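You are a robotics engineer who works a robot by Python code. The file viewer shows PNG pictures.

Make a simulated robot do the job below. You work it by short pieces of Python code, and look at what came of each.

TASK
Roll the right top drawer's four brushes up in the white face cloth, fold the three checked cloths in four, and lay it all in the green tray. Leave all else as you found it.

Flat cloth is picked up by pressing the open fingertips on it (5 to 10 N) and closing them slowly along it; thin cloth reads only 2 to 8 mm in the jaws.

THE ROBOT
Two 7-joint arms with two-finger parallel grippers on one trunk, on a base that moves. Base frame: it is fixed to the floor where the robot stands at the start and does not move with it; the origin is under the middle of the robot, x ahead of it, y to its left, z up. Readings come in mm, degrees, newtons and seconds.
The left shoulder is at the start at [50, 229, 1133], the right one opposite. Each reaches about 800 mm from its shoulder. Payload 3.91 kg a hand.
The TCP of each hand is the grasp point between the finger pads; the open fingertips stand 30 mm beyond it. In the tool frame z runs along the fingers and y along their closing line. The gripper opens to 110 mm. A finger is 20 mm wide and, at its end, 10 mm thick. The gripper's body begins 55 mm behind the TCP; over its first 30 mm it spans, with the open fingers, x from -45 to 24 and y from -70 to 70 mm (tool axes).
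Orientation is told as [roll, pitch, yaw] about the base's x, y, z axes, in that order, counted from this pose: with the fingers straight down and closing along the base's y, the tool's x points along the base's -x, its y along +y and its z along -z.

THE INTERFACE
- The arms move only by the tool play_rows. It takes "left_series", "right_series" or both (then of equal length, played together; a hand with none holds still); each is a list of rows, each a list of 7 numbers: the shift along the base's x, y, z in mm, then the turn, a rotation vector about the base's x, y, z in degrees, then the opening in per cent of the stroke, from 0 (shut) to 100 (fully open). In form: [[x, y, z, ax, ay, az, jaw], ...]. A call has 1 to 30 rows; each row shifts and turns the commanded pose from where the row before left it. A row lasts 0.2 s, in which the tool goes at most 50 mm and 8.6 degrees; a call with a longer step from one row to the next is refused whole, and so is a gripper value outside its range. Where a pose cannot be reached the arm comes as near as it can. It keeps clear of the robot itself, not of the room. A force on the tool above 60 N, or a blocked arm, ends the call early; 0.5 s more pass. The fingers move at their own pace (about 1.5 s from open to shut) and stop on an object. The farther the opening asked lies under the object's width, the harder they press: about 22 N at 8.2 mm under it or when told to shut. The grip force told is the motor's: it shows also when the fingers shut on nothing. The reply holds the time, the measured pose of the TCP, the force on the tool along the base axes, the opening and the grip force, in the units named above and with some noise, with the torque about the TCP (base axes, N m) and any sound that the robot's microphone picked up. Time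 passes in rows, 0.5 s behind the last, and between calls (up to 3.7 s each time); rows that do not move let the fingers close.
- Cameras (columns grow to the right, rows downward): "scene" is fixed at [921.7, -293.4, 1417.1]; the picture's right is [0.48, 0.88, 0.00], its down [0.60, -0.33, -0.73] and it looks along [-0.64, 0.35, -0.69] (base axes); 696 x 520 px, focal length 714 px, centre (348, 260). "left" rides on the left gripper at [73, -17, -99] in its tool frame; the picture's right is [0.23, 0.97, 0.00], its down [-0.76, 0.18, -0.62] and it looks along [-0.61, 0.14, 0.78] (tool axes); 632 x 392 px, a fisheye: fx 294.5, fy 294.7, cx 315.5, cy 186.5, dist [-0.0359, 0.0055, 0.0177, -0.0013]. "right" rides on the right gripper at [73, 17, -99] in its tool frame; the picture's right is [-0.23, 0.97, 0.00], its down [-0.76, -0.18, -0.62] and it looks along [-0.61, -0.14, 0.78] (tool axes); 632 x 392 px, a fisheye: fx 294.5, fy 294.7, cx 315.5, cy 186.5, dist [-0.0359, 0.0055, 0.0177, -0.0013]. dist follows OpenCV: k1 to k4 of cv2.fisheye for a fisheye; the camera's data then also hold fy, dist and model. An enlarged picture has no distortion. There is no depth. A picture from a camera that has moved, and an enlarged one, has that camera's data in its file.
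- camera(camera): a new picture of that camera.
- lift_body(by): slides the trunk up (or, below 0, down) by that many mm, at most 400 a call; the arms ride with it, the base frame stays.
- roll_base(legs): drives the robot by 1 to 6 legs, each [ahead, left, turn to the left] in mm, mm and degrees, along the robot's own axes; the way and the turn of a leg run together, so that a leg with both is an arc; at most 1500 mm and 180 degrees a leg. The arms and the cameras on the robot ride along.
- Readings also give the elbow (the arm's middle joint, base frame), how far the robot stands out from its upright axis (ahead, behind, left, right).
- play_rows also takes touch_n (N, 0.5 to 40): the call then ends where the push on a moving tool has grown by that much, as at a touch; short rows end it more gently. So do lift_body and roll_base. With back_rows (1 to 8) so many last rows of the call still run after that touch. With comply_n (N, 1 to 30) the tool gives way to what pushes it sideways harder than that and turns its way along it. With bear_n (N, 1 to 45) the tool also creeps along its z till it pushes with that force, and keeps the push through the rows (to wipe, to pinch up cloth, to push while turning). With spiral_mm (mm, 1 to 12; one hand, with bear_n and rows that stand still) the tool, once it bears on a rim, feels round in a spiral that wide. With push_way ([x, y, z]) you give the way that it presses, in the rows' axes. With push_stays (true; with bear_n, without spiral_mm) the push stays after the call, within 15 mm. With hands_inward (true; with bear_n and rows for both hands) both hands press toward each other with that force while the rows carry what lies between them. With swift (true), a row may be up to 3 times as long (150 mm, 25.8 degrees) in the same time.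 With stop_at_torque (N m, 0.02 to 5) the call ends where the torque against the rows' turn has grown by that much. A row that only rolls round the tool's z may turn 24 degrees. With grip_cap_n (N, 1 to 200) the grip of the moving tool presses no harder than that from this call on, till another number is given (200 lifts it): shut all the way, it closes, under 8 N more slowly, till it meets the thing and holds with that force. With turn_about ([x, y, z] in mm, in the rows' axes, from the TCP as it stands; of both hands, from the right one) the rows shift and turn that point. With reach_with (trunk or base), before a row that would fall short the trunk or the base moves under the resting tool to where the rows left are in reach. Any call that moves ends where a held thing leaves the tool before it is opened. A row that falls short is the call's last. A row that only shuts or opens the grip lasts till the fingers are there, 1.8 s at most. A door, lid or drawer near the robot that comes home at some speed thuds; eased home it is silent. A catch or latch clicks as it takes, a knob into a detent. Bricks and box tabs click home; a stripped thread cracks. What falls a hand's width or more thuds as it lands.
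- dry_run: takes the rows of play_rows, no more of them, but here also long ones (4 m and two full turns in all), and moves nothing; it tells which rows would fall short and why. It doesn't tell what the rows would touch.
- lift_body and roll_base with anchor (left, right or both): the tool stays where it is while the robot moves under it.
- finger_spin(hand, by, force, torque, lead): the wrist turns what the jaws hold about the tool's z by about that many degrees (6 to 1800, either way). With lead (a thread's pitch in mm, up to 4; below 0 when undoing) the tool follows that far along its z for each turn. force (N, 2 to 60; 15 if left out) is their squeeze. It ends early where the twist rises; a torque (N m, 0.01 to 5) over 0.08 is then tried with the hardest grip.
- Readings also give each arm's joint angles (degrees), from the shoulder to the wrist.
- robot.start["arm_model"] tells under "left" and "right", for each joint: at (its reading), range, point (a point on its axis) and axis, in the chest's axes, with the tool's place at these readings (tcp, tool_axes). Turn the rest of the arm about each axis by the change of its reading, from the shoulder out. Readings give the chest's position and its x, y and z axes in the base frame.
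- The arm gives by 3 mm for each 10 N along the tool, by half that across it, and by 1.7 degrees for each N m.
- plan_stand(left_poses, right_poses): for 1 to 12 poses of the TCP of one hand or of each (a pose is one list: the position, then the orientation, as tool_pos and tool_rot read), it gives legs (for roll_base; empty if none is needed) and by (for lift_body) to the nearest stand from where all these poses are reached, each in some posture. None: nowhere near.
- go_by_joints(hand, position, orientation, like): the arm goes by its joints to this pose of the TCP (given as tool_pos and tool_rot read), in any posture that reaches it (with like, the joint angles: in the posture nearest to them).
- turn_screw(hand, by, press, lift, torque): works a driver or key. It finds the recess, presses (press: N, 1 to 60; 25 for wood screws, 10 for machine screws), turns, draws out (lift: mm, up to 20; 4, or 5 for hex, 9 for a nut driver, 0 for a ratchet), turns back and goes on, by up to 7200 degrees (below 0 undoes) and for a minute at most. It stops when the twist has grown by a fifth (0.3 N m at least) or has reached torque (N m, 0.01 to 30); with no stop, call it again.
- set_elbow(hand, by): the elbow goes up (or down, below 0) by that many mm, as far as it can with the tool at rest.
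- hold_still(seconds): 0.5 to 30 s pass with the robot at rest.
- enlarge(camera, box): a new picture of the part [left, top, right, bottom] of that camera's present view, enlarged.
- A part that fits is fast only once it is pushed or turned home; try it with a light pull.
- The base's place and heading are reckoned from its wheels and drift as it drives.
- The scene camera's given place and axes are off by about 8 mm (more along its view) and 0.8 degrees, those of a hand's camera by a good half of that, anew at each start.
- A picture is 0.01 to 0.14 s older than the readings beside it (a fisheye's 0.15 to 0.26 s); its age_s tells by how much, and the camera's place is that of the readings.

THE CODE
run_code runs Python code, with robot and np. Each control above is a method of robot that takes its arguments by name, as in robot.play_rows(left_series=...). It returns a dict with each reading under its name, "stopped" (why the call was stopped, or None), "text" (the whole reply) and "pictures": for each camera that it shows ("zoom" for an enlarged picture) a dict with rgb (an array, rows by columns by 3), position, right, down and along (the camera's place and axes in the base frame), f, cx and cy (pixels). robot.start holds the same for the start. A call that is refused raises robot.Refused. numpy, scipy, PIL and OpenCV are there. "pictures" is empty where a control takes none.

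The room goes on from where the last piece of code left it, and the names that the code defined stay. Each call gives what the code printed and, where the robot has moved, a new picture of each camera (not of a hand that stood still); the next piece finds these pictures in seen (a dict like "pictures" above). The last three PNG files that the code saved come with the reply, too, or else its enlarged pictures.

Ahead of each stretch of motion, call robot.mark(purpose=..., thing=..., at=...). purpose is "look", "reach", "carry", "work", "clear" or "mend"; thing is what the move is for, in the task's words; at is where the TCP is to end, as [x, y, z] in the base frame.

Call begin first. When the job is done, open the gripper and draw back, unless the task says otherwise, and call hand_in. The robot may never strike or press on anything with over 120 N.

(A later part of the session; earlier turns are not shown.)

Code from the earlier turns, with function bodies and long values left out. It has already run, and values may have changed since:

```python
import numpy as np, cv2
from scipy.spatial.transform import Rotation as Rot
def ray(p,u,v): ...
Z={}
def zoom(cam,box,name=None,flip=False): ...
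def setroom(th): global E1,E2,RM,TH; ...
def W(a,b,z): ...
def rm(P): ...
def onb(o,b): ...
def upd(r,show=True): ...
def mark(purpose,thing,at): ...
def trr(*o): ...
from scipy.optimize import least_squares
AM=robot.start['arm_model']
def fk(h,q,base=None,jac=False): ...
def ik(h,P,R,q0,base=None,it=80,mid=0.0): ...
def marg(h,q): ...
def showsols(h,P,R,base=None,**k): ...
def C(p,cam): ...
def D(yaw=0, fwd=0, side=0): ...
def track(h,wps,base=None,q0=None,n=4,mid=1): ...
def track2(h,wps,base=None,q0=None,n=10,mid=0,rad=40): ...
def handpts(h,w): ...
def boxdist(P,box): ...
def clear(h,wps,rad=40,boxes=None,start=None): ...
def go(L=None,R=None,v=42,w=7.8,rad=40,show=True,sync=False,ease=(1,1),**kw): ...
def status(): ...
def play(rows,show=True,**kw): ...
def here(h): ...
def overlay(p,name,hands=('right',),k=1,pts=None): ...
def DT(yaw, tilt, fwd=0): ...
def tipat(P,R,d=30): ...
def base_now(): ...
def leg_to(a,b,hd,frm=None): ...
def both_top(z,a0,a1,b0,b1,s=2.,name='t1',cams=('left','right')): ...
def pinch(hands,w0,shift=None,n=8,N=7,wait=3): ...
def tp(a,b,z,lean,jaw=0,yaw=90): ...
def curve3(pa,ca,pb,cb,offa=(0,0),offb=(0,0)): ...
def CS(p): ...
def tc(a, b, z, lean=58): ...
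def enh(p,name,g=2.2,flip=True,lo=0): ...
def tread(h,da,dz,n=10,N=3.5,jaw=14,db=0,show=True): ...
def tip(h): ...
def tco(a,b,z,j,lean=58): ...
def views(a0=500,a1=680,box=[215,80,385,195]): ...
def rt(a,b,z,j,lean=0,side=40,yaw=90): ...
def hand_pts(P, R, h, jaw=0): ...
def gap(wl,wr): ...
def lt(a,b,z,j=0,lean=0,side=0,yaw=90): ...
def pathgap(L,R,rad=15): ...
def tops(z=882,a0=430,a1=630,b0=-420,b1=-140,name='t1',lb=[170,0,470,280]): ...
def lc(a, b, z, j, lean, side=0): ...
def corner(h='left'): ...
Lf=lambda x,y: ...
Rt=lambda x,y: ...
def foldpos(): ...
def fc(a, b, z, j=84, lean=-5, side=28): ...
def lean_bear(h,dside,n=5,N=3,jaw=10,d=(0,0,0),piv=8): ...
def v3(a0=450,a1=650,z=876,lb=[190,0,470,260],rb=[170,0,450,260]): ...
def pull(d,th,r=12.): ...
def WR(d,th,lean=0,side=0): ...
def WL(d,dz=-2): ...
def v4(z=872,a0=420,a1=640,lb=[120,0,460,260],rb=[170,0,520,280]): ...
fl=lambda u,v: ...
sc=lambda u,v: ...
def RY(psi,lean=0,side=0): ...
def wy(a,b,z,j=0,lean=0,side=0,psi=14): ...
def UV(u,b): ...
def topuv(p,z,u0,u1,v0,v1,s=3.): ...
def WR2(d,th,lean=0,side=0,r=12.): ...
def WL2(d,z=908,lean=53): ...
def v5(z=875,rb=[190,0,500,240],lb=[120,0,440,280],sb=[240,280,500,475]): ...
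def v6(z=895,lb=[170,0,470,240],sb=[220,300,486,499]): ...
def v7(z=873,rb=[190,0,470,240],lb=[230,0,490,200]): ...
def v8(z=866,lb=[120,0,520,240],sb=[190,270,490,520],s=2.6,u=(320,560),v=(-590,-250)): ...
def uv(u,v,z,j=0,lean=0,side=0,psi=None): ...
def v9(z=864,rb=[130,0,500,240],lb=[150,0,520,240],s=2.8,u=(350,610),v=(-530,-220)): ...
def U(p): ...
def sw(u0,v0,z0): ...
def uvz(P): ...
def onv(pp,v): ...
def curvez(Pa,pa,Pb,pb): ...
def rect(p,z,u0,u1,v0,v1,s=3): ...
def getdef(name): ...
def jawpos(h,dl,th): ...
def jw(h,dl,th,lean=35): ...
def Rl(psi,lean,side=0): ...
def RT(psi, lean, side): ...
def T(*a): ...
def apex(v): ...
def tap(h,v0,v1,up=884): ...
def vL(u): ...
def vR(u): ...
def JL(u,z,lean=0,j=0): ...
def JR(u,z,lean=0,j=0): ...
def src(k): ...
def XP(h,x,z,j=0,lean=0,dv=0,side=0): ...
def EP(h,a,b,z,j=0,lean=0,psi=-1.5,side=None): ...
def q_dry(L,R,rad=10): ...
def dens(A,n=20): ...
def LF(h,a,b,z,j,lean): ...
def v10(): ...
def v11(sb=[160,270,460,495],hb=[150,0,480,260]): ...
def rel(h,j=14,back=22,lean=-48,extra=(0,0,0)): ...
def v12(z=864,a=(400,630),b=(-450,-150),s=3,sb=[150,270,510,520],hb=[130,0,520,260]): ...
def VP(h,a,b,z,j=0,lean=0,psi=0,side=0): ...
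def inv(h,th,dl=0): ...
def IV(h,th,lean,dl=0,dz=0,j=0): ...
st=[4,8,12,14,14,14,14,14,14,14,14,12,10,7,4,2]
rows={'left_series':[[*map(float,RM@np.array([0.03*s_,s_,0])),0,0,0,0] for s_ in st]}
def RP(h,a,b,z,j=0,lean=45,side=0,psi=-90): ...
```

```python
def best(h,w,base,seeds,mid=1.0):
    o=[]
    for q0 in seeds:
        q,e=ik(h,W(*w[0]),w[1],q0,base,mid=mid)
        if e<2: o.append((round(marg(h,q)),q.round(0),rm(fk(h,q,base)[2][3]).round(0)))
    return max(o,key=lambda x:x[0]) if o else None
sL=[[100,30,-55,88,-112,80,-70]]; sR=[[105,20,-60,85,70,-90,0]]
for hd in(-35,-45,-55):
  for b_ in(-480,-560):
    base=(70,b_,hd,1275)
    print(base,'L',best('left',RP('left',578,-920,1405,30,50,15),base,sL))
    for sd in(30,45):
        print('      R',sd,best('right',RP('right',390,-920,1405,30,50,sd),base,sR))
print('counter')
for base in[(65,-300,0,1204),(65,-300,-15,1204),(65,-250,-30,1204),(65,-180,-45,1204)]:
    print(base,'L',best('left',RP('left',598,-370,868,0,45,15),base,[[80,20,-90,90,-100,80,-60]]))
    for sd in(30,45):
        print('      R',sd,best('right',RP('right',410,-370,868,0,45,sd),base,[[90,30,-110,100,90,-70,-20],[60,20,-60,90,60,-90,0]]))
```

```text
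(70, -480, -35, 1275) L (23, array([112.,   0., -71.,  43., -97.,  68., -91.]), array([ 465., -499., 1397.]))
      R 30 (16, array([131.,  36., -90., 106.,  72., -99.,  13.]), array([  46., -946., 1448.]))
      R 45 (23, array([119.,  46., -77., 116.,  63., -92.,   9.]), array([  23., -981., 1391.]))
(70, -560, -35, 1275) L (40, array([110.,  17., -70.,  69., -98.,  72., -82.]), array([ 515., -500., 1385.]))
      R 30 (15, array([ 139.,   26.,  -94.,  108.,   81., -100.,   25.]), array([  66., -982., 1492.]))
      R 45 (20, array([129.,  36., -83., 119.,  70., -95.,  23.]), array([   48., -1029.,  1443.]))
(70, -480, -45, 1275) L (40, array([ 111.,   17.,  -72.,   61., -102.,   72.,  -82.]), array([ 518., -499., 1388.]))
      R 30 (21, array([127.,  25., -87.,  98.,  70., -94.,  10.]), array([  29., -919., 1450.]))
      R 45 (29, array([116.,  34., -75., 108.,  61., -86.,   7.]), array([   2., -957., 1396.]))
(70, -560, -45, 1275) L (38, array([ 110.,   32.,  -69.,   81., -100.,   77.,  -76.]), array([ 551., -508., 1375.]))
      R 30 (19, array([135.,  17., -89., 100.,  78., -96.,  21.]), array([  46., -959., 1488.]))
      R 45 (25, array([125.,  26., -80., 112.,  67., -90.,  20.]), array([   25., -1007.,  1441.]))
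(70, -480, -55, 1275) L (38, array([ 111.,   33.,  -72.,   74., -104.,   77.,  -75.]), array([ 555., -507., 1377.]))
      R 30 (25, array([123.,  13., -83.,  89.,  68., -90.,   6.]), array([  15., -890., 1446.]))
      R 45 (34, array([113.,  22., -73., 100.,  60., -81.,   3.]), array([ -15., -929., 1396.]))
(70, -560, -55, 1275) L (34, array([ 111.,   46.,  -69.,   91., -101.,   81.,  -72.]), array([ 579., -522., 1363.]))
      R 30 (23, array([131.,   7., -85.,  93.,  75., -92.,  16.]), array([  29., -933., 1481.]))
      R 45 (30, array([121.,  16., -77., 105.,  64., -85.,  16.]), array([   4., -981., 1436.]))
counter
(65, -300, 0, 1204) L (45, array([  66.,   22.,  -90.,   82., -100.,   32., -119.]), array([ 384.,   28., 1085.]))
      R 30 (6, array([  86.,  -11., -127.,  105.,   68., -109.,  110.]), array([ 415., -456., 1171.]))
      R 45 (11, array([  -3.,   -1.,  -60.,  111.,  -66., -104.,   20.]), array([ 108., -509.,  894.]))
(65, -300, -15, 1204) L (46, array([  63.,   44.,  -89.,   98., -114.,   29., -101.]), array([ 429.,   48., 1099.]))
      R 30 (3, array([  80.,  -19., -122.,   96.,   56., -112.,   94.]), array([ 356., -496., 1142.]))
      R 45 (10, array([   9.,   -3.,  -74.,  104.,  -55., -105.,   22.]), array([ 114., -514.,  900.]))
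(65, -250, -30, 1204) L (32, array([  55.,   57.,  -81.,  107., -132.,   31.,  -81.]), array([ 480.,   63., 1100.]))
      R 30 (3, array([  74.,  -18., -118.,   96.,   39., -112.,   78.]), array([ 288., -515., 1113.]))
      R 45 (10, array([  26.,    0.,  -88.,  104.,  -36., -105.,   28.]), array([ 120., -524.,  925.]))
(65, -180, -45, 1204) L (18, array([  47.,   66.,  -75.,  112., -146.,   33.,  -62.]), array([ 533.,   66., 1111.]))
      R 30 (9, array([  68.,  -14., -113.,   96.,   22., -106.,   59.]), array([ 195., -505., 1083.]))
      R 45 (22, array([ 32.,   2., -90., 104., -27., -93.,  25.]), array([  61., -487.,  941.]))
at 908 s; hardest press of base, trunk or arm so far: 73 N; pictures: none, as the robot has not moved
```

```python
sR=[[105,20,-60,85,70,-90,0],[80,10,-40,90,40,-90,0]]
for hd in(-65,-75,-85):
  for b_ in(-480,-540):
    base=(66,b_,hd,1275)
    print(base,'L',best('left',RP('left',578,-920,1405,30,50,10),base,sL))
    for sd in(35,45):
        print('      R',sd,best('right',RP('right',390,-920,1405,30,50,sd),base,sR[:1]),best('right',RP('right',390,-920,1405,30,50,sd),base,sR[1:],0))
```

```text
(66, -480, -65, 1275) L (34, array([ 110.,   48.,  -68.,   81., -101.,   81.,  -77.]), array([ 579., -522., 1357.]))
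      R 35 (27, array([119.,   4., -77.,  83.,  64., -82.,   0.]), array([  -8., -869., 1428.])) (16, array([ 99.,  -5., -52.,  83.,  40., -99., -13.]), array([  46., -877., 1337.]))
      R 45 (33, array([112.,  10., -72.,  90.,  60., -75.,  -1.]), array([ -30., -893., 1396.])) (22, array([ 94.,  -1., -49.,  90.,  40., -91., -15.]), array([  26., -894., 1309.]))
(66, -540, -65, 1275) L (30, array([110.,  57., -65.,  93., -98.,  85., -75.]), array([ 594., -536., 1344.]))
      R 35 (24, array([124.,   1., -79.,  88.,  68., -84.,   9.]), array([  -1., -907., 1453.])) (9, array([ 101.,   -9.,  -53.,   88.,   40., -106.,   -6.]), array([  65., -922., 1344.]))
      R 45 (30, array([117.,   7., -74.,  96.,  62., -79.,   8.]), array([ -20., -937., 1422.])) (17, array([ 96.,  -5., -51.,  96.,  40., -98.,  -8.]), array([  46., -941., 1318.]))
(66, -480, -75, 1275) L (28, array([ 110.,   62.,  -65.,   90., -102.,   87.,  -75.]), array([ 595., -542., 1338.]))
      R 35 (16, array([119.,  -7., -76.,  73.,  66., -75.,  -5.]), array([ -18., -828., 1428.])) (8, array([102., -15., -53.,  73.,  41., -91., -16.]), array([  26., -839., 1346.]))
      R 45 (21, array([113.,  -2., -72.,  81.,  62., -68.,  -6.]), array([ -42., -854., 1400.])) (12, array([ 96., -11., -51.,  81.,  42., -84., -18.]), array([   6., -857., 1318.]))
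(66, -540, -75, 1275) L (24, array([109.,  71., -60.,  99., -98.,  91., -74.]), array([ 605., -560., 1324.]))
      R 35 (14, array([124.,  -9., -77.,  80.,  69., -78.,   4.]), array([ -15., -870., 1450.])) (4, array([103., -19., -53.,  80.,  41., -98., -10.]), array([  40., -888., 1350.]))
      R 45 (20, array([118.,  -3., -74.,  88.,  63., -72.,   4.]), array([ -37., -900., 1423.])) (9, array([ 97., -14., -52.,  88.,  41., -91., -11.]), array([  20., -908., 1324.]))
(66, -480, -85, 1275) L (21, array([ 109.,   76.,  -58.,   96., -103.,   94.,  -75.]), array([ 601., -569., 1315.]))
      R 35 (5, array([122., -18., -76.,  63.,  71., -68., -10.]), array([ -23., -782., 1431.])) (1, array([111., -22., -61.,  63.,  54., -79., -16.]), array([  -3., -797., 1383.]))
      R 45 (11, array([116., -12., -73.,  71.,  67., -61., -11.]), array([ -50., -809., 1409.])) (2, array([ 98., -21., -51.,  71.,  45., -77., -23.]), array([  -8., -817., 1329.]))
(66, -540, -85, 1275) L (17, array([106.,  83., -50., 104., -98.,  98., -74.]), array([ 607., -590., 1301.]))
      R 35 (5, array([127., -18., -76.,  72.,  72., -71.,  -1.]), array([ -25., -828., 1452.])) (1, array([115., -22., -63.,  72.,  56., -83.,  -6.]), array([  -4., -849., 1400.]))
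      R 45 (11, array([120., -12., -74.,  80.,  67., -64.,  -1.]), array([ -51., -857., 1429.])) (1, array([100., -22., -53.,  80.,  44., -83., -14.]), array([  -3., -872., 1336.]))
at 908 s; hardest press of base, trunk or arm so far: 73 N; pictures: none, as the robot has not moved
```

```python
for z_ in(1204,1245,1275):
  for base in[(66,-450,-75,z_)]:
    for lean in(50,60):
        print(base,lean,'L',best('left',RP('left',314,-920,1405,30,lean,-10),base,sL),'\n         R',best('right',RP('right',124,-920,1405,30,lean,20),base,sR[:1]))
        print('   lifted L',best('left',RP('left',314,-800,1480,30,lean,-10),base,sL),'\n          R',best('right',RP('right',124,-800,1480,30,lean,20),base,sR[:1]))
```

```text
(66, -450, -75, 1204) 50 L (28, array([121.,  37., -67.,  88., -89.,  87., -52.]), array([ 521., -605., 1345.])) 
         R (22, array([132.,  28., -75.,  97.,  85., -93., -14.]), array([-215., -790., 1397.]))
   lifted L (17, array([138.,  41., -66.,  89., -76.,  98., -48.]), array([ 525., -543., 1391.])) 
          R (13, array([ 149.,   21.,  -72.,   90.,   99., -102.,   -9.]), array([-197., -724., 1461.]))
(66, -450, -75, 1204) 60 L (34, array([116.,  41., -62.,  98., -98.,  81., -48.]), array([ 540., -600., 1319.])) 
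         R (23, array([131.,  30., -75., 105.,  76., -92., -11.]), array([-223., -792., 1391.]))
   lifted L (23, array([133.,  45., -60., 100., -83.,  92., -45.]), array([ 544., -542., 1367.])) 
          R (14, array([ 149.,   23.,  -72.,   98.,   92., -101.,   -7.]), array([-204., -724., 1459.]))
(66, -450, -75, 1245) 50 L (31, array([116.,  40., -66.,  96., -92.,  84., -49.]), array([ 537., -603., 1361.])) 
         R (24, array([128.,  31., -76., 105.,  83., -91.,  -9.]), array([-225., -800., 1420.]))
   lifted L (20, array([133.,  46., -64.,  99., -77.,  95., -44.]), array([ 544., -542., 1407.])) 
          R (15, array([ 146.,   24.,  -72.,  100.,   99., -100.,   -3.]), array([-208., -737., 1490.]))
(66, -450, -75, 1245) 60 L (36, array([ 110.,   44.,  -62.,  106., -101.,   79.,  -45.]), array([ 552., -597., 1335.])) 
         R (24, array([128.,  32., -77., 112.,  73., -91.,  -6.]), array([-231., -801., 1416.]))
   lifted L (25, array([127.,  50., -58., 109., -85.,  90., -42.]), array([ 560., -539., 1383.])) 
          R (16, array([147.,  25., -73., 107.,  91., -99.,  -1.]), array([-213., -735., 1490.]))
(66, -450, -75, 1275) 50 L (32, array([112.,  42., -65., 101., -95.,  83., -47.]), array([ 546., -602., 1372.])) 
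         R (25, array([126.,  32., -77., 110.,  80., -90.,  -5.]), array([-231., -807., 1437.]))
   lifted L (22, array([129.,  49., -63., 106., -78.,  93., -42.]), array([ 556., -541., 1419.])) 
          R (17, array([144.,  26., -73., 106.,  98., -98.,   2.]), array([-214., -746., 1511.]))
(66, -450, -75, 1275) 60 L (34, array([ 106.,   46.,  -61.,  110., -104.,   77.,  -43.]), array([ 560., -593., 1346.])) 
         R (25, array([125.,  33., -78., 117.,  70., -90.,  -2.]), array([-234., -808., 1434.]))
   lifted L (27, array([123.,  52., -57., 115., -86.,  88., -39.]), array([ 570., -537., 1395.])) 
          R (17, array([145.,  26., -74., 113.,  90., -98.,   4.]), array([-217., -743., 1513.]))
at 908 s; hardest press of base, trunk or arm so far: 73 N; pictures: none, as the robot has not moved
```

```python
def tobase(w,fut,now=None):
    now=now or base_now(); Rz=Rot.from_euler('z',now[2]-fut[2],degrees=True).as_matrix()
    p=Rz@(np.array(w[0])-np.array([fut[0],fut[1],0]))+np.array([now[0],now[1],0])
    return (p,RM@Rz@RM.T@w[1],w[2])
STB=(64,-450,-75)
pl_=tobase(RP('left',314,-812,1440,30,58,-8),STB); pr_=tobase(RP('right',124,-812,1440,30,58,18),STB)
print(pl_[0].round(),pr_[0].round(),gap(pl_,pr_))
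wl=[VP('left',474,-1,935,4,0),(np.array([470,-70,1200]),RT(-8,28,-4),20),pl_]
wr=[(np.array([432,-465,1120]),RT(-3,16,4),30),(np.array([425,-400,1300]),RT(-10,38,12),30),pr_]
g=pathgap(wl,wr,40); print(np.round(g)); print(q_dry(wl,wr,40))
for h,w in(('left',wl),('right',wr)):
    Q,E=track2(h,w,rad=40,mid=0.3); print(h,Q[::6].round(0),E.max())
```

```text
[ 456.  -89. 1456.] [ 404. -286. 1455.] 98.1
[342. 341. 340. 340. 339. 337. 335. 329. 311. 292. 272. 253. 234. 215. 197. 179. 161. 144. 128. 112.  98.]
(16, 'every row is in reach')
left [[  78.   57.  -95.  112. -101.   79.  -34.]
 [  81.   58.  -93.  114.  -98.   83.  -34.]
 [  90.   60.  -91.  120.  -94.   85.  -32.]
 [ 110.   58.  -86.  126.  -87.   87.  -28.]
 [ 126.   55.  -79.  120.  -81.   87.  -33.]
 [ 135.   49.  -69.  105.  -82.   87.  -43.]] 0.008792786257443268
right [[ 110.   64. -107.  132.   88.  -81.  -23.]
 [ 105.   65.  -91.  133.   91.  -88.  -20.]
 [ 114.   62.  -86.  133.   97.  -90.  -15.]
 [ 129.   54.  -81.  129.  101.  -93.   -7.]
 [ 140.   40.  -78.  119.   99.  -95.   -2.]
 [ 148.   24.  -76.  104.   93.  -98.   -2.]] 0.014433339760150614
at 908 s; hardest press of base, trunk or arm so far: 73 N; pictures: scene
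```

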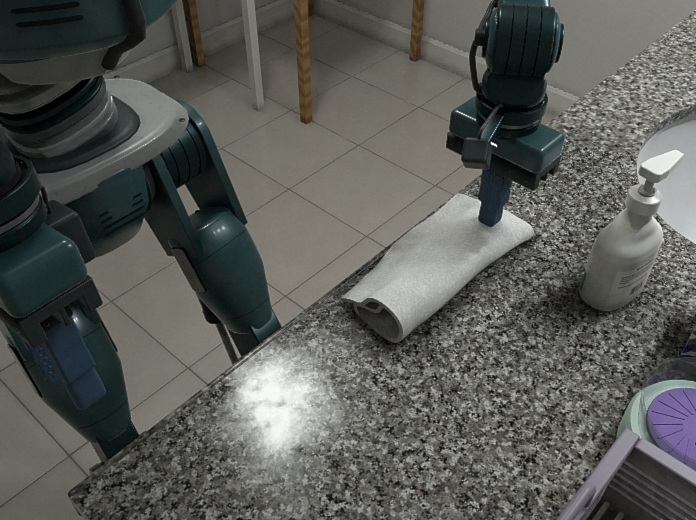

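```python
mark('reach','blue checked cloth',RP('right',124,-920,1405,30,55,18)[0])
r=go(L=wl,R=wr,v=46,w=7.8,rad=40,show=False)
def drive(pts,show=True):
    f=base_now()[:3]; legs=[]
    for p in pts: legs.append(leg_to(*p,frm=f)); f=p
    r=upd(robot.roll_base(legs=legs),show); return r
r=drive([(48,-350,-38),STB])
def v13(hb=[60,0,570,330],g=(1.2,1.1)):
    enh(zoom('right',hb,'z1'),'z1',g[0],True); enh(zoom('left',hb,'z3'),'z3',g[1],True); print(tip('left').round(1),tip('right').round(1))
zoom('scene',[300,130,600,380],'z2'); v13()
```

```text
t=915.7
 left: [ 324.1 -779.1 1454.9] z[-0.13 -0.84 -0.53] y[-0.01  0.53 -0.85] F[-0.2  1.2  0.5] w=31.3 g=0.0 q=[128, 47, -59, 106, -86, 92, -42] elb=[ 553. -540. 1349.]
 right: [ 120.4 -782.7 1454.7] z[ 0.32 -0.8  -0.5 ] y[-0.    0.53 -0.85] F[-0.2 -0.9 -0.1] w=31.3 g=0.1 q=[153, 25, -82, 104, 96, -93, -2] elb=[-217. -708. 1463.]
 chest [  66. -445. 1204.] hd -74.4
[ 320.2 -804.3 1439.1] [ 129.8 -806.9 1439.6]
at 916 s; hardest press of base, trunk or arm so far: 73 N; pictures: scene, right, left, z2.png, z1.png, z3.png
```

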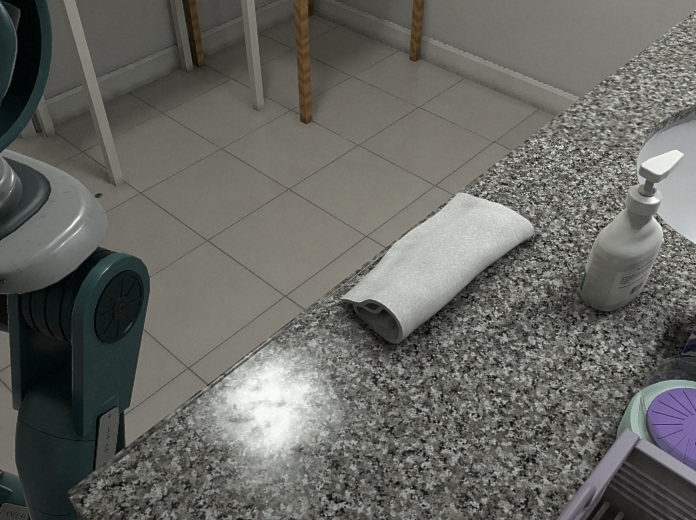

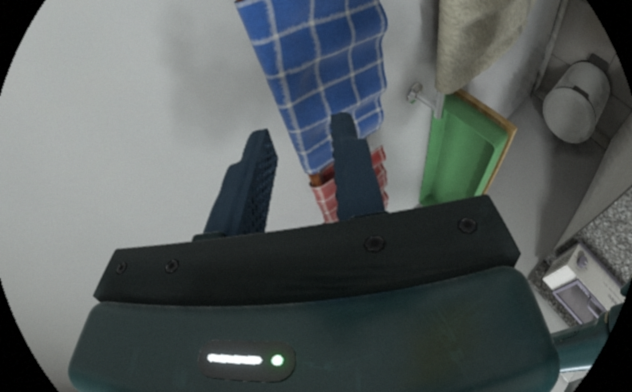

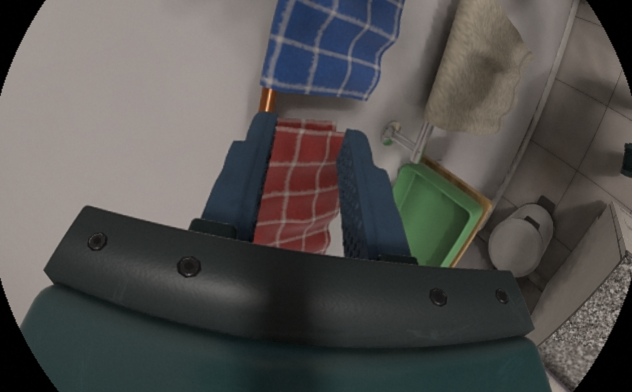

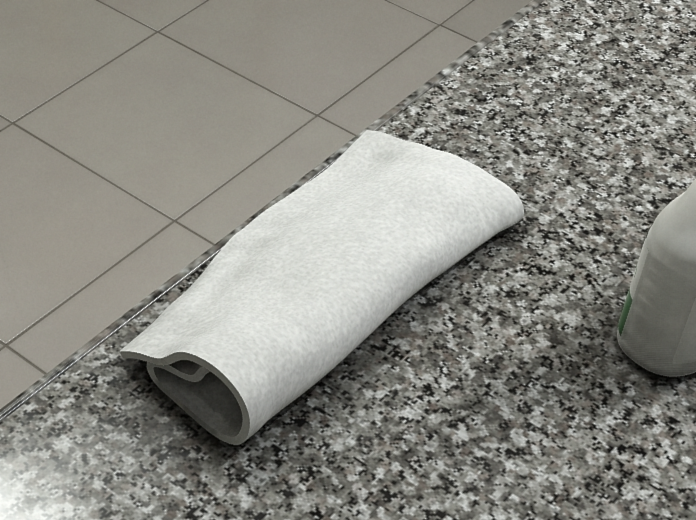

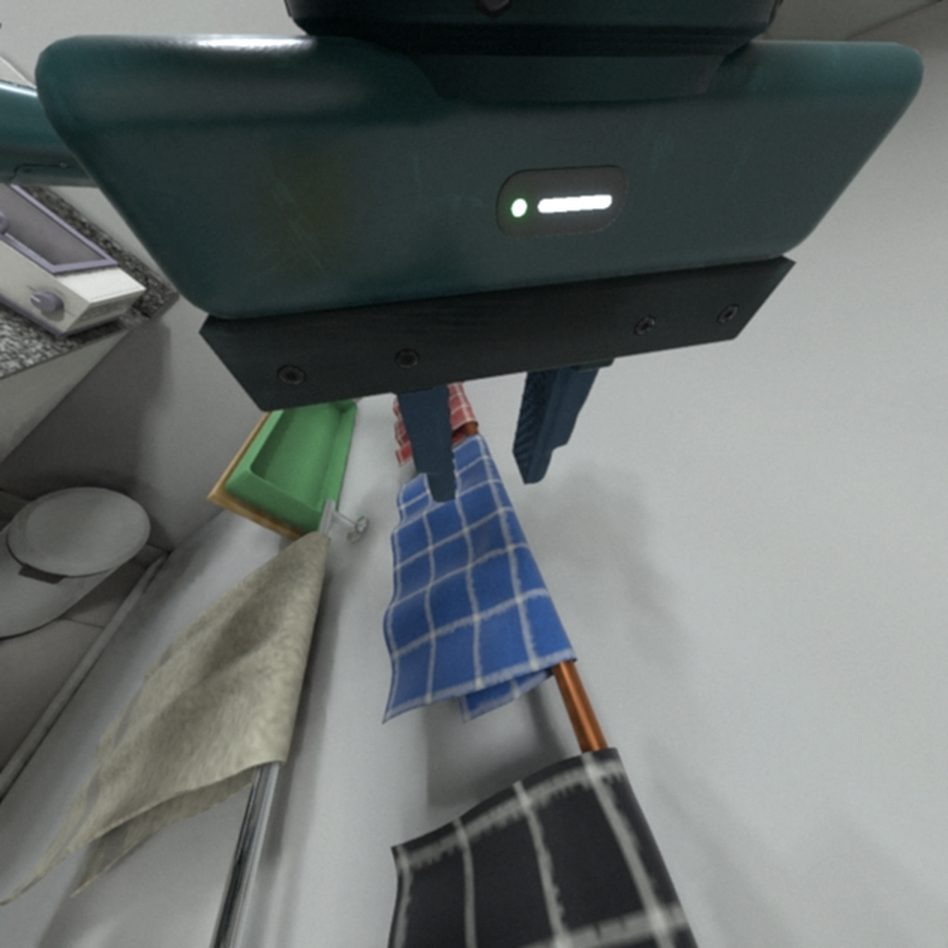

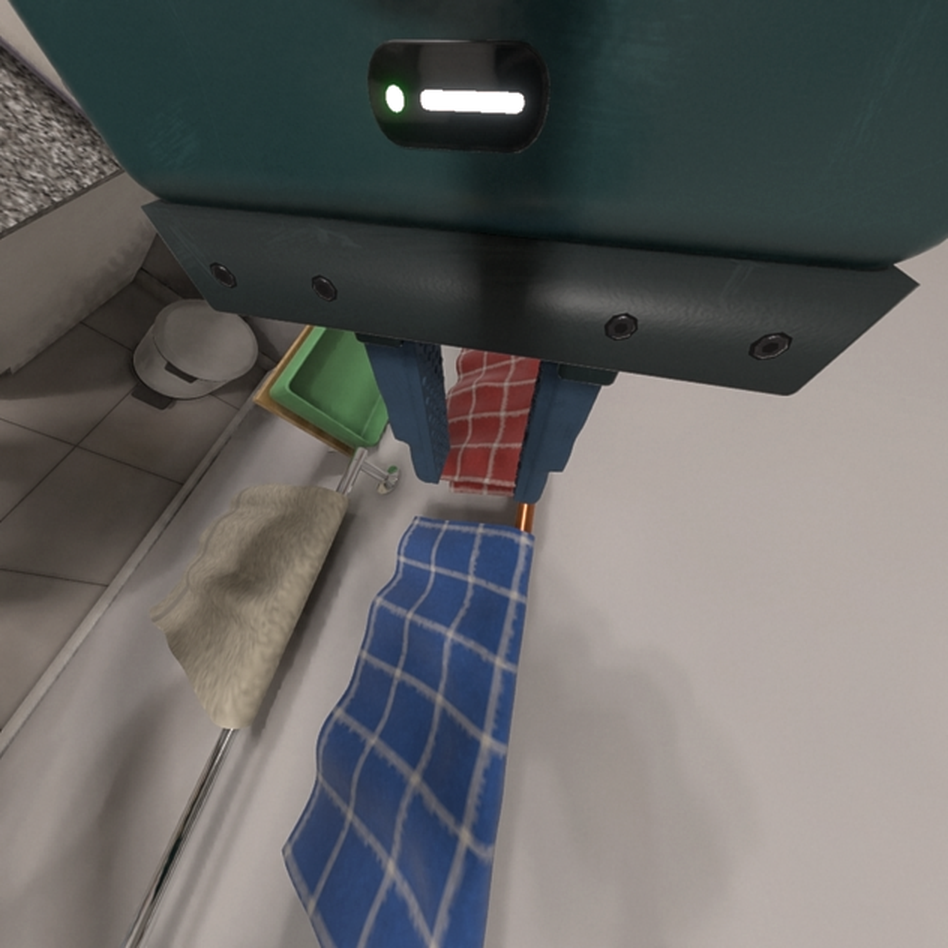

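```python
enh(zoom('right',[210,0,430,190],'z1'),'z1',1.3,True); enh(zoom('left',[220,0,440,150],'z3'),'z3',1.3,True)
Ra,La=Z['z1'],Z['z3']
enh(zoom('right',[220,0,400,60],'z4'),'z4',1.3,True); Rb=Z['z4']
```

```text
at 916 s; hardest press of base, trunk or arm so far: 73 N; pictures: z1.png, z3.png, z4.png
```

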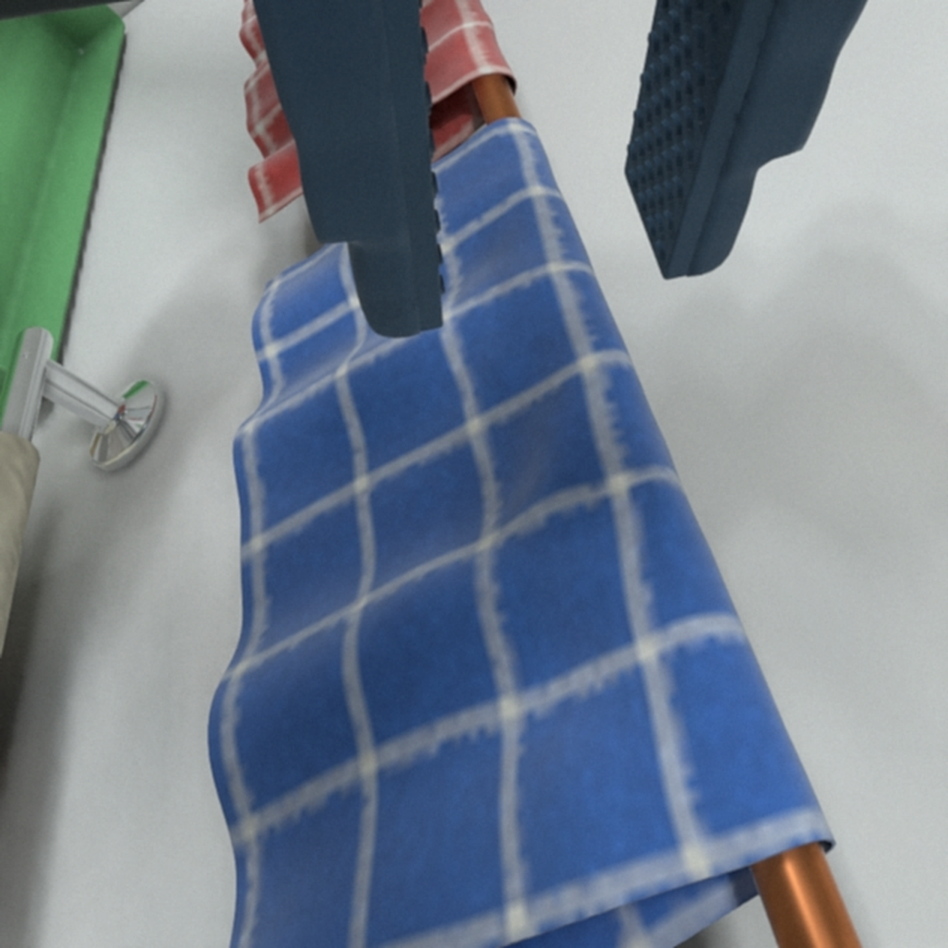

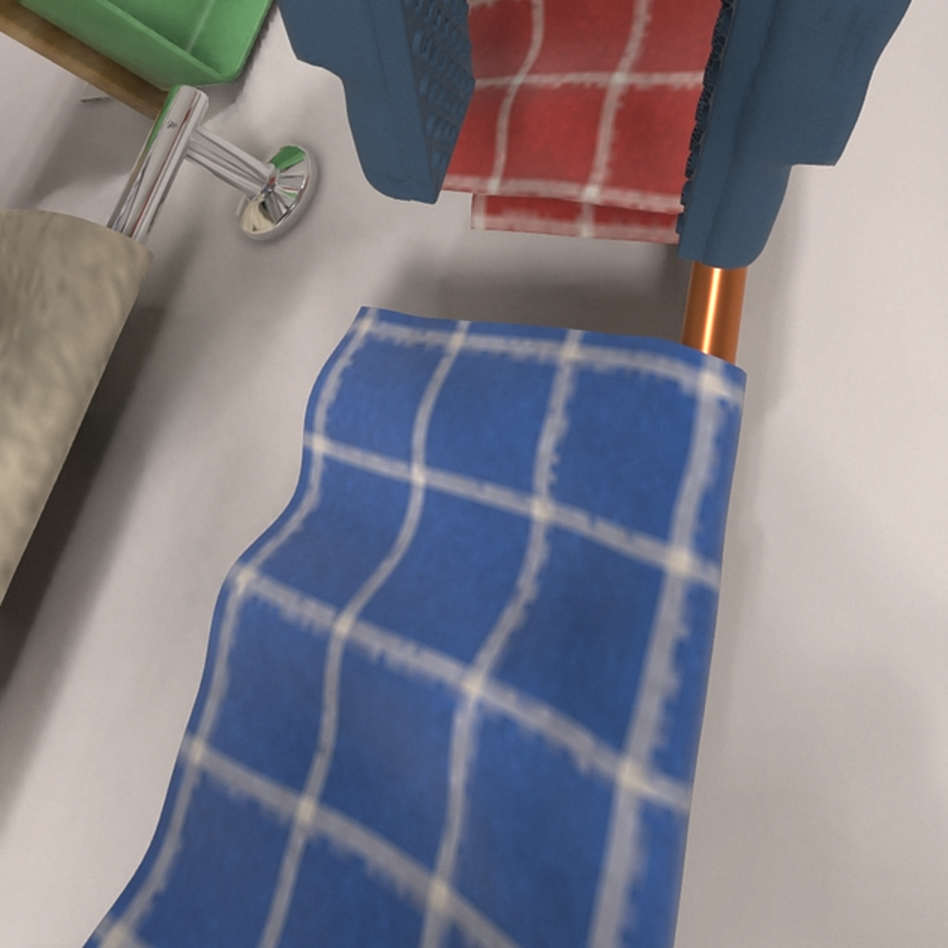

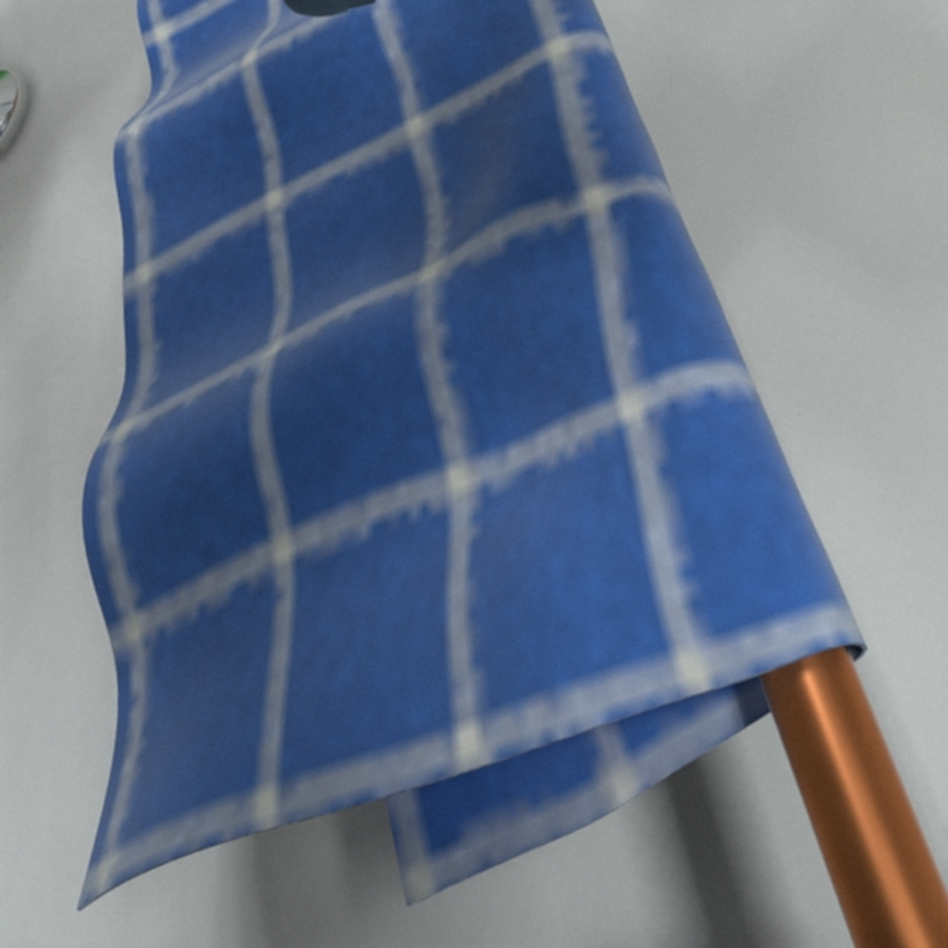

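```python
pl=C(La,'left'); pr=C(Ra,'right'); pb=C(Rb,'right')
for nm,a_,b_ in[('c0r3',(713,382),(517,130)),('c1r3',(680,560),(538,192)),('c2r3',(630,775),(560,268)),('c1r2',(541,510),(447,247)),('c1r1',(418,477),(354,302)),('c1r0',(318,445),(268,352)),('c2r1',(342,628),(343,368)),('c2r0',(245,577),(250,425)),('c3r2',(438,895),(475,427)),('c3r1',(305,812),(360,485)),('c3r0',(195,752),(255,545)),('rail',(710,345),(499,112)),('wall mount',(283,190),(130,420))]:
    print(nm,trr((pl,*fl(*a_)),(pr,*fl(*b_))))
# rail axis from its silhouettes
def plane(p,px1,px2):
    o,d1=ray(p,*px1); _,d2=ray(p,*px2); n_=np.cross(d1,d2); return rm(o),RM.T@n_/np.linalg.norm(n_)
for p,l1,l2 in[(pl,[(692,270),(682,342)],[(747,270),(738,360)]),(pr,[(752,870),(780,945)],[(822,848),(862,945)]),(pr,[(474,85),(486,120)],[(507,80),(520,115)])]:
    print([ (np.round(o,1),np.round(n_,3)) for o,n_ in(plane(p,fl(*l1[0]),fl(*l1[1])),plane(p,fl(*l2[0]),fl(*l2[1])))])
```

```text
c0r3 (array([ 323. , -927.2, 1403. ]), [1.6, 1.6])
c1r3 (array([ 284.2, -925.4, 1402.4]), [1.7, 1.7])
c2r3 (array([ 244.6, -922.2, 1400.7]), [2.2, 2.2])
c1r2 (array([ 288.1, -925.3, 1363.4]), [1.7, 1.7])
c1r1 (array([ 289.7, -922.9, 1323.4]), [1.2, 1.2])
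c1r0 (array([ 292.4, -921.2, 1284.2]), [1.0, 1.0])
c2r1 (array([ 253. , -912.8, 1322.4]), [1.7, 1.7])
c2r0 (array([ 256.7, -913.6, 1281.8]), [1.3, 1.3])
c3r2 (array([ 213.1, -925.7, 1358.1]), [1.6, 1.6])
c3r1 (array([ 216.1, -922.7, 1317.6]), [1.2, 1.2])
c3r0 (array([ 217.3, -920.4, 1277.6]), [1.2, 1.2])
rail (array([ 330.6, -921.7, 1402.1]), [0.3, 0.3])
wall mount (array([ 409.7, -998.4, 1119.6]), [0.4, 0.4])
[(array([ 268.8, -700.4, 1519. ]), array([-0.026,  0.486, -0.874])), (array([ 268.8, -700.4, 1519. ]), array([-0.035,  0.435, -0.9  ]))]
[(array([  20.7, -706.4, 1475.7]), array([-0.023,  0.338, -0.941])), (array([  20.7, -706.4, 1475.7]), array([-0.005,  0.287, -0.958]))]
[(array([  20.7, -706.4, 1475.7]), array([ 0.004,  0.351, -0.936])), (array([  20.7, -706.4, 1475.7]), array([ 0.016,  0.314, -0.949]))]
at 916 s; hardest press of base, trunk or arm so far: 73 N; pictures: none, as the robot has not moved
```

```python
for nm,p,px in[('c3r3',pr,(590,360)),('c4r3',pr,(618,483)),('c5r3',pr,(648,647)),('c6r3',pr,(697,858)),('c6r0',pb,(100,878)),('c6 front corner',pb,(80,908)),('c6 rail edge',pb,(800,655))]:
    print(nm,[onb((p,*fl(*px)),x).round(1) for x in(-918,-924)])
for nm,p,px in[('back corner',pb,(410,905)),('back r5',pb,(622,778)),('back r6',pb,(420,880))]:
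    print(nm,[onb((p,*fl(*px)),x).round(1) for x in(-938,-946)])
B_=base_now()
for lean in(90,100,110):
    print(lean,'L',best('left',RP('left',306,-934,1398,30,lean,-5),B_,sL),'\n    R',best('right',RP('right',105,-934,1398,30,lean,10),B_,sR[:1]))
```

```text
c3r3 [array([ 202.9, -918. , 1403.1]), array([ 208.1, -924. , 1401.1])]
c4r3 [array([ 166.2, -918. , 1398.8]), array([ 170.3, -924. , 1396.7])]
c5r3 [array([ 128.7, -918. , 1392.7]), array([ 131.8, -924. , 1390.4])]
c6r3 [array([  91.2, -918. , 1388.8]), array([  93.2, -924. , 1386.3])]
c6r0 [array([ 105. , -918. , 1270.7]), array([ 107.4, -924. , 1264.9])]
c6 front corner [array([ 102.5, -918. , 1266.2]), array([ 104.8, -924. , 1260.2])]
c6 rail edge [array([  86.4, -918. , 1405. ]), array([  88.2, -924. , 1403. ])]
back corner [array([  87.6, -938. , 1319.9]), array([  89.9, -946. , 1314.6])]
back r5 [array([  89.3, -938. , 1363. ]), array([  91.7, -946. , 1359.1])]
back r6 [array([  89.9, -938. , 1322.6]), array([  92.3, -946. , 1317.3])]
90 L (24, array([  99.,   44.,  -59.,  119., -140.,   66.,  -31.]), array([ 559., -598., 1249.])) 
    R (17, array([130.,  31., -87., 123.,  41., -98.,  -1.]), array([-222., -797., 1381.]))
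100 L (7, array([  87.,   43.,  -52.,  123., -157.,   62.,  -30.]), array([ 556., -608., 1202.])) 
    R (14, array([ 125.,   32.,  -89.,  127.,   26., -101.,   -1.]), array([-220., -811., 1361.]))
110 L None 
    R (13, array([ 118.,   32.,  -89.,  129.,    8., -102.,   -5.]), array([-217., -828., 1331.]))
at 916 s; hardest press of base, trunk or arm so far: 73 N; pictures: none, as the robot has not moved
```

```python
def RX(h,a,ax,d,n_,j,lean,side):
    # tips d mm past the rail axis ax=(b,z) along the fingers, n_ mm toward the upper finger
    l=np.radians(lean); f=np.array([-np.sin(l),-np.cos(l)]); up=np.array([-np.cos(l),np.sin(l)])
    p=np.array(ax)+d*f+n_*up; return RP(h,a,p[0],p[1],j,lean,side)
AX=(-932,1398.5)
wl=[RX('left',306,AX,-28,0,32,60,-5)]
wr=[RX('right',112,AX,-70,6,32,88,13),RX('right',108,AX,-28,0,32,100,10)]
g=pathgap(wl,wr,30); assert min(g)>20,g
r=go(L=wl,R=wr,v=28,w=7,rad=30)
v13([210,20,430,220],(1.3,1.3))
```

```text
NOT PLAYED 9 rows: right hand would fall short: row 4, 5, 6, 7, 8, 9 (row 4: the arm would meet the robot's body; short by 14.0 mm and 6.0 degrees; another posture of the arm reaches the last pose; with reach_with the robot looks for a place from which the rows are in reach)

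Traceback (most recent call last):
  File "code462", line 9, in <module>
    r=go(L=wl,R=wr,v=28,w=7,rad=30)
  File "code39", line 7, in go
    if 'every row' not in d['text']: print('NOT PLAYED',f.getvalue()); raise RuntimeError('out of reach')
                                                                       ^^^^^^^^^^^^^^^^^^^^^^^^^^^^^^^^^^
RuntimeError: out of reach
at 916 s; hardest press of base, trunk or arm so far: 73 N; pictures: scene
```

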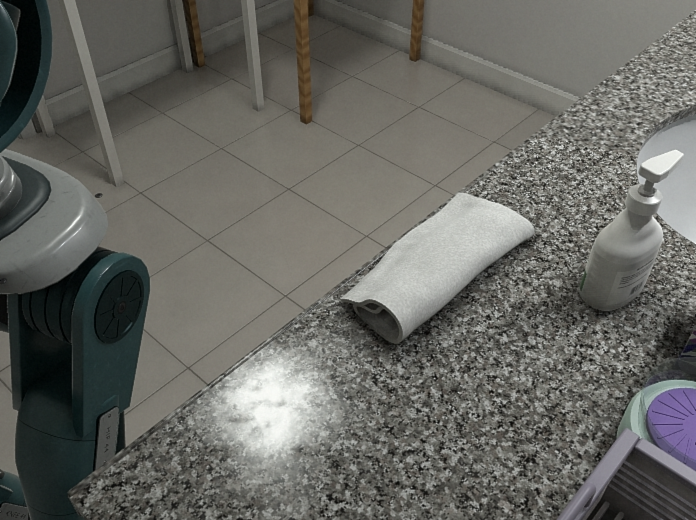

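```python
for ln,sd in((100,25),(100,35),(90,20),(90,30),(80,15),(80,25)):
    wr=[RX('right',112,AX,-70,8,32,(ln+58)/2+5,(sd+18)/2),RX('right',108,AX,-28,0,32,ln,sd),RX('right',108,AX,10,0,32,ln,sd)]
    print(ln,sd,q_dry(None,wr,20)[1][:150])
```

```text
100 25 right hand would fall short: row 4, 5, 6, 7 (row 4: the arm would meet the robot's body; short by 17.0 mm and 7.0 degrees; another posture of the arm 
100 35 right hand would fall short: row 4 (row 4: the arm would meet the robot's body; short by 7.0 mm and 3.0 degrees; another posture of the arm reaches th
90 20 right hand would fall short: row 4, 5 (row 4: the arm would meet the robot's body; short by 11.0 mm and 3.0 degrees; another posture of the arm reache
90 30 every row is in reach
80 15 every row is in reach
80 25 every row is in reach
at 916 s; hardest press of base, trunk or arm so far: 73 N; pictures: scene
```

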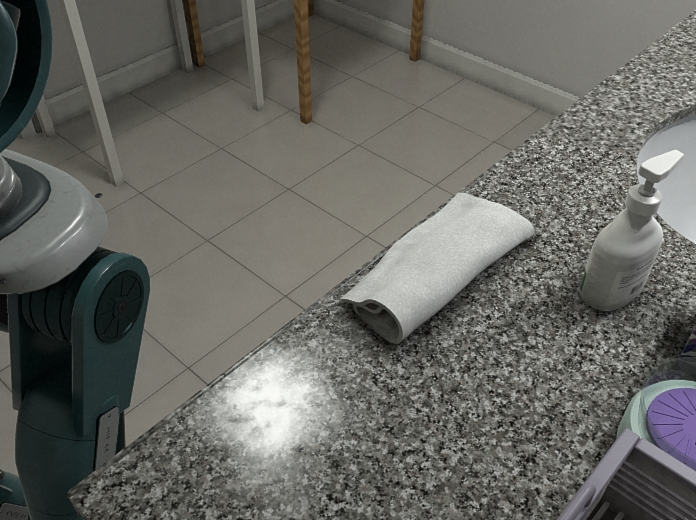

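```python
wl=[RX('left',306,AX,-26,0,32,60,-5)]
wr=[RX('right',112,AX,-70,8,32,72,16),RX('right',108,AX,-26,0,32,80,15)]
g=pathgap(wl,wr,30); assert min(g)>20,g
r=go(L=wl,R=wr,v=28,w=7,rad=30)
v13([210,20,430,220],(1.3,1.3))
```

```text
t=917.4
 left: [ 308.7 -883.5 1426.6] z[-0.09 -0.86 -0.5 ] y[ 0.    0.5  -0.87] F[-0.2  1.   0.4] w=31.3 g=0.0 q=[121, 38, -66, 98, -100, 83, -44] elb=[ 529. -592. 1340.]
 right: [ 100.4 -877.5 1407.9] z[ 0.26 -0.95 -0.17] y[ 0.    0.17 -0.98] F[-0.  -1.3  0. ] w=31.3 g=0.1 q=[147, 33, -96, 121, 64, -84, 3] elb=[-248. -739. 1430.]
 chest [  66. -445. 1204.] hd -74.4
[ 306.  -909.3 1411.6] [ 108.3 -906.  1402.9]
at 917 s; hardest press of base, trunk or arm so far: 73 N; pictures: scene, right, left, z1.png, z3.png
```

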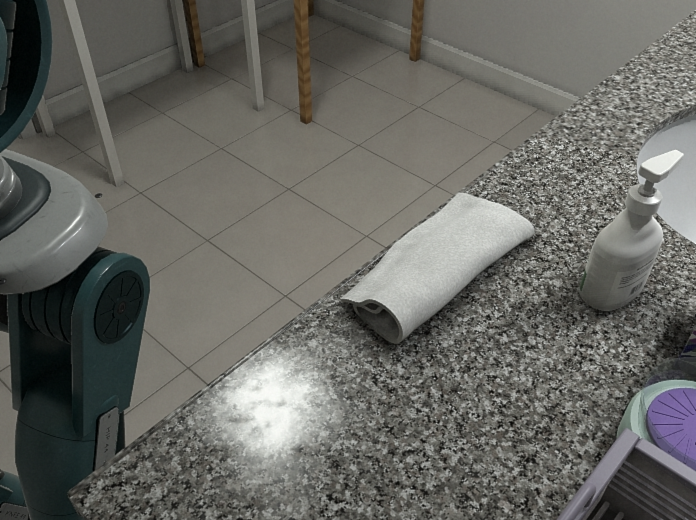

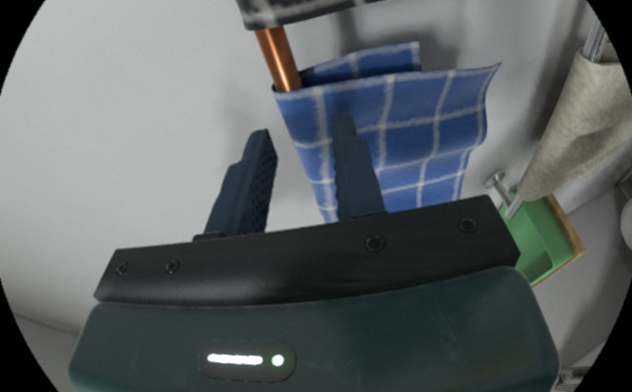

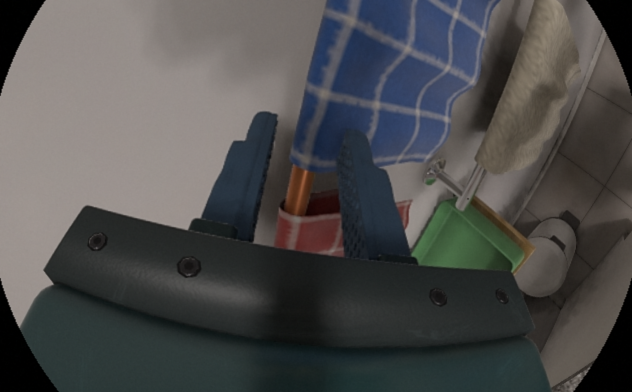

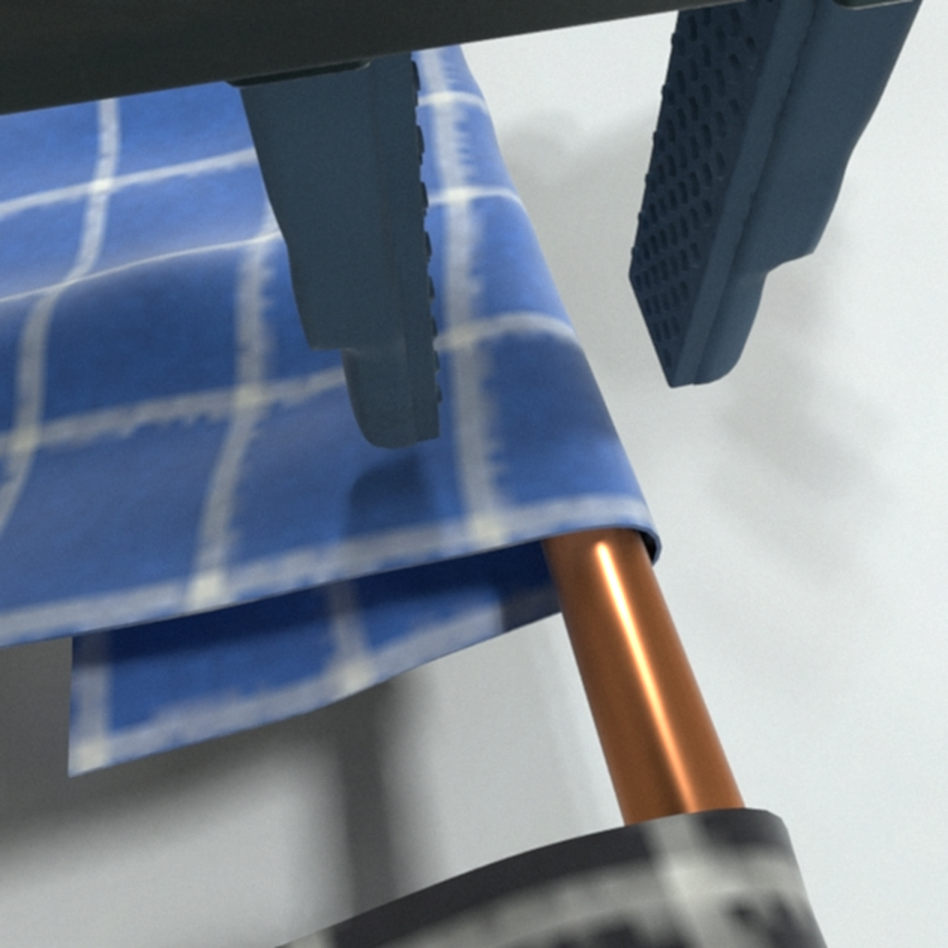

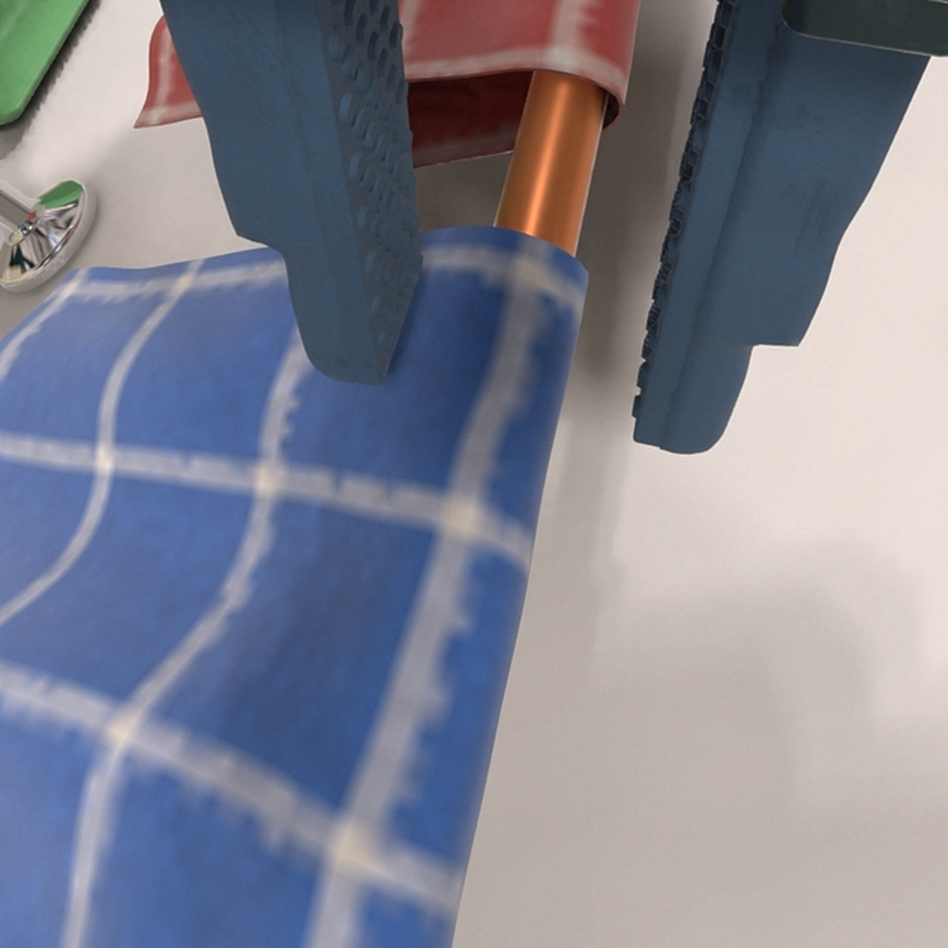

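```python
pl2=C(Z['z3'],'left'); pr2=C(Z['z1'],'right')
for nm,a_,b_ in[('c0r3',(527,272),(713,382)),('c1r3',(458,520),(680,560)),('c2r3',(345,853),(630,775)),('c1r2',(267,478),(541,510)),('c1r1',(105,460),(418,477))]: print('L',nm,trr((pl2,*fl(*a_)),(pl,*fl(*b_))))
for nm,a_,b_ in[('c6r3',(485,527),(697,858)),('c5r3',(463,337),(648,647)),('c4r3',(455,197),(618,483)),('c5r2',(248,400),(510,708)),('c5r1',(25,440),(366,763))]: print('R',nm,trr((pr2,*fl(*a_)),(pr,*fl(*b_))))
def fitrail(obs,r0=None):
    Rs=[(rm(ray(p,*fl(*px))[0]),RM.T@ray(p,*fl(*px))[1],s_) for p,px,s_ in obs]
    def res(x):
        o=[]
        for c,d,s_ in Rs:
            n_=np.array([-d[2],d[1]]); n_/=np.linalg.norm(n_); n_*=np.sign(n_[1])
            o.append((c[1:]-x[:2])@n_-s_*(r0 or x[2]))
        return o
    s=least_squares(res,[-930,1398,7.5]); return s.x.round(1),np.round(s.fun,1)
oL=[(pl2,(533,72),-1),(pl2,(495,225),-1),(pl2,(606,98),1),(pl2,(576,252),1),(pl,(692,270),-1),(pl,(682,342),-1),(pl,(747,270),1),(pl,(738,360),1)]
oR=[(pr2,(548,545),-1),(pr2,(624,822),-1),(pr2,(643,535),1),(pr2,(745,805),1),(pr,(752,870),-1),(pr,(780,945),-1),(pr,(822,848),1),(pr,(862,945),1)]
print(fitrail(oL),fitrail(oR)); print(fitrail(oL,7),fitrail(oR,7)); print(fitrail(oL+oR))
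```

```text
L c0r3 (array([ 319.2, -910.8, 1408.8]), [0.7, 0.7])
L c1r3 (array([ 283. , -908.9, 1408.6]), [0.5, 0.5])
L c2r3 (array([ 246.9, -904. , 1408.1]), [0.2, 0.2])
L c1r2 (array([ 287.3, -910.2, 1372. ]), [0.3, 0.3])
L c1r1 (array([ 289.2, -910.9, 1332.7]), [0.6, 0.6])
R c6r3 (array([  91.2, -916.7, 1388.9]), [0.5, 0.5])
R c5r3 (array([ 129.1, -918.5, 1392.4]), [0.2, 0.2])
R c4r3 (array([ 167.7, -919.8, 1398. ]), [0.2, 0.2])
R c5r2 (array([ 135.4, -923.2, 1353.5]), [0.2, 0.2])
R c5r1 (array([ 139.6, -919.5, 1314.6]), [0.3, 0.3])
(array([-912.9, 1406.3,    6.4]), array([-0.2,  0.3, -0.4,  0.2, -0.3,  0.1, -0.3,  0.5])) (array([-926.7, 1402.3,    6.7]), array([ 0.3, -0.3,  0.1, -0.1, -0.1,  0.1, -0.1,  0. ]))
(array([-915.8, 1404.4,    7.5]), array([ 0.1,  0.6, -1.1, -0.6,  0.5,  0.9, -0.6,  0.2])) (array([-927.1, 1402.3,    7.5]), array([ 0.6, -0. , -0.1, -0.3,  0.1,  0.4, -0.4, -0.3]))
(array([-918.9, 1403. ,    6.5]), array([-1.3, -0.8, -1.2, -0.7, -0.3,  0.1, -0.2,  0.5, -0.4, -1. , -1. , -1.1,  1.7,  1.9,  1.7,  1.8]))
at 917 s; hardest press of base, trunk or arm so far: 73 N; pictures: none, as the robot has not moved
```

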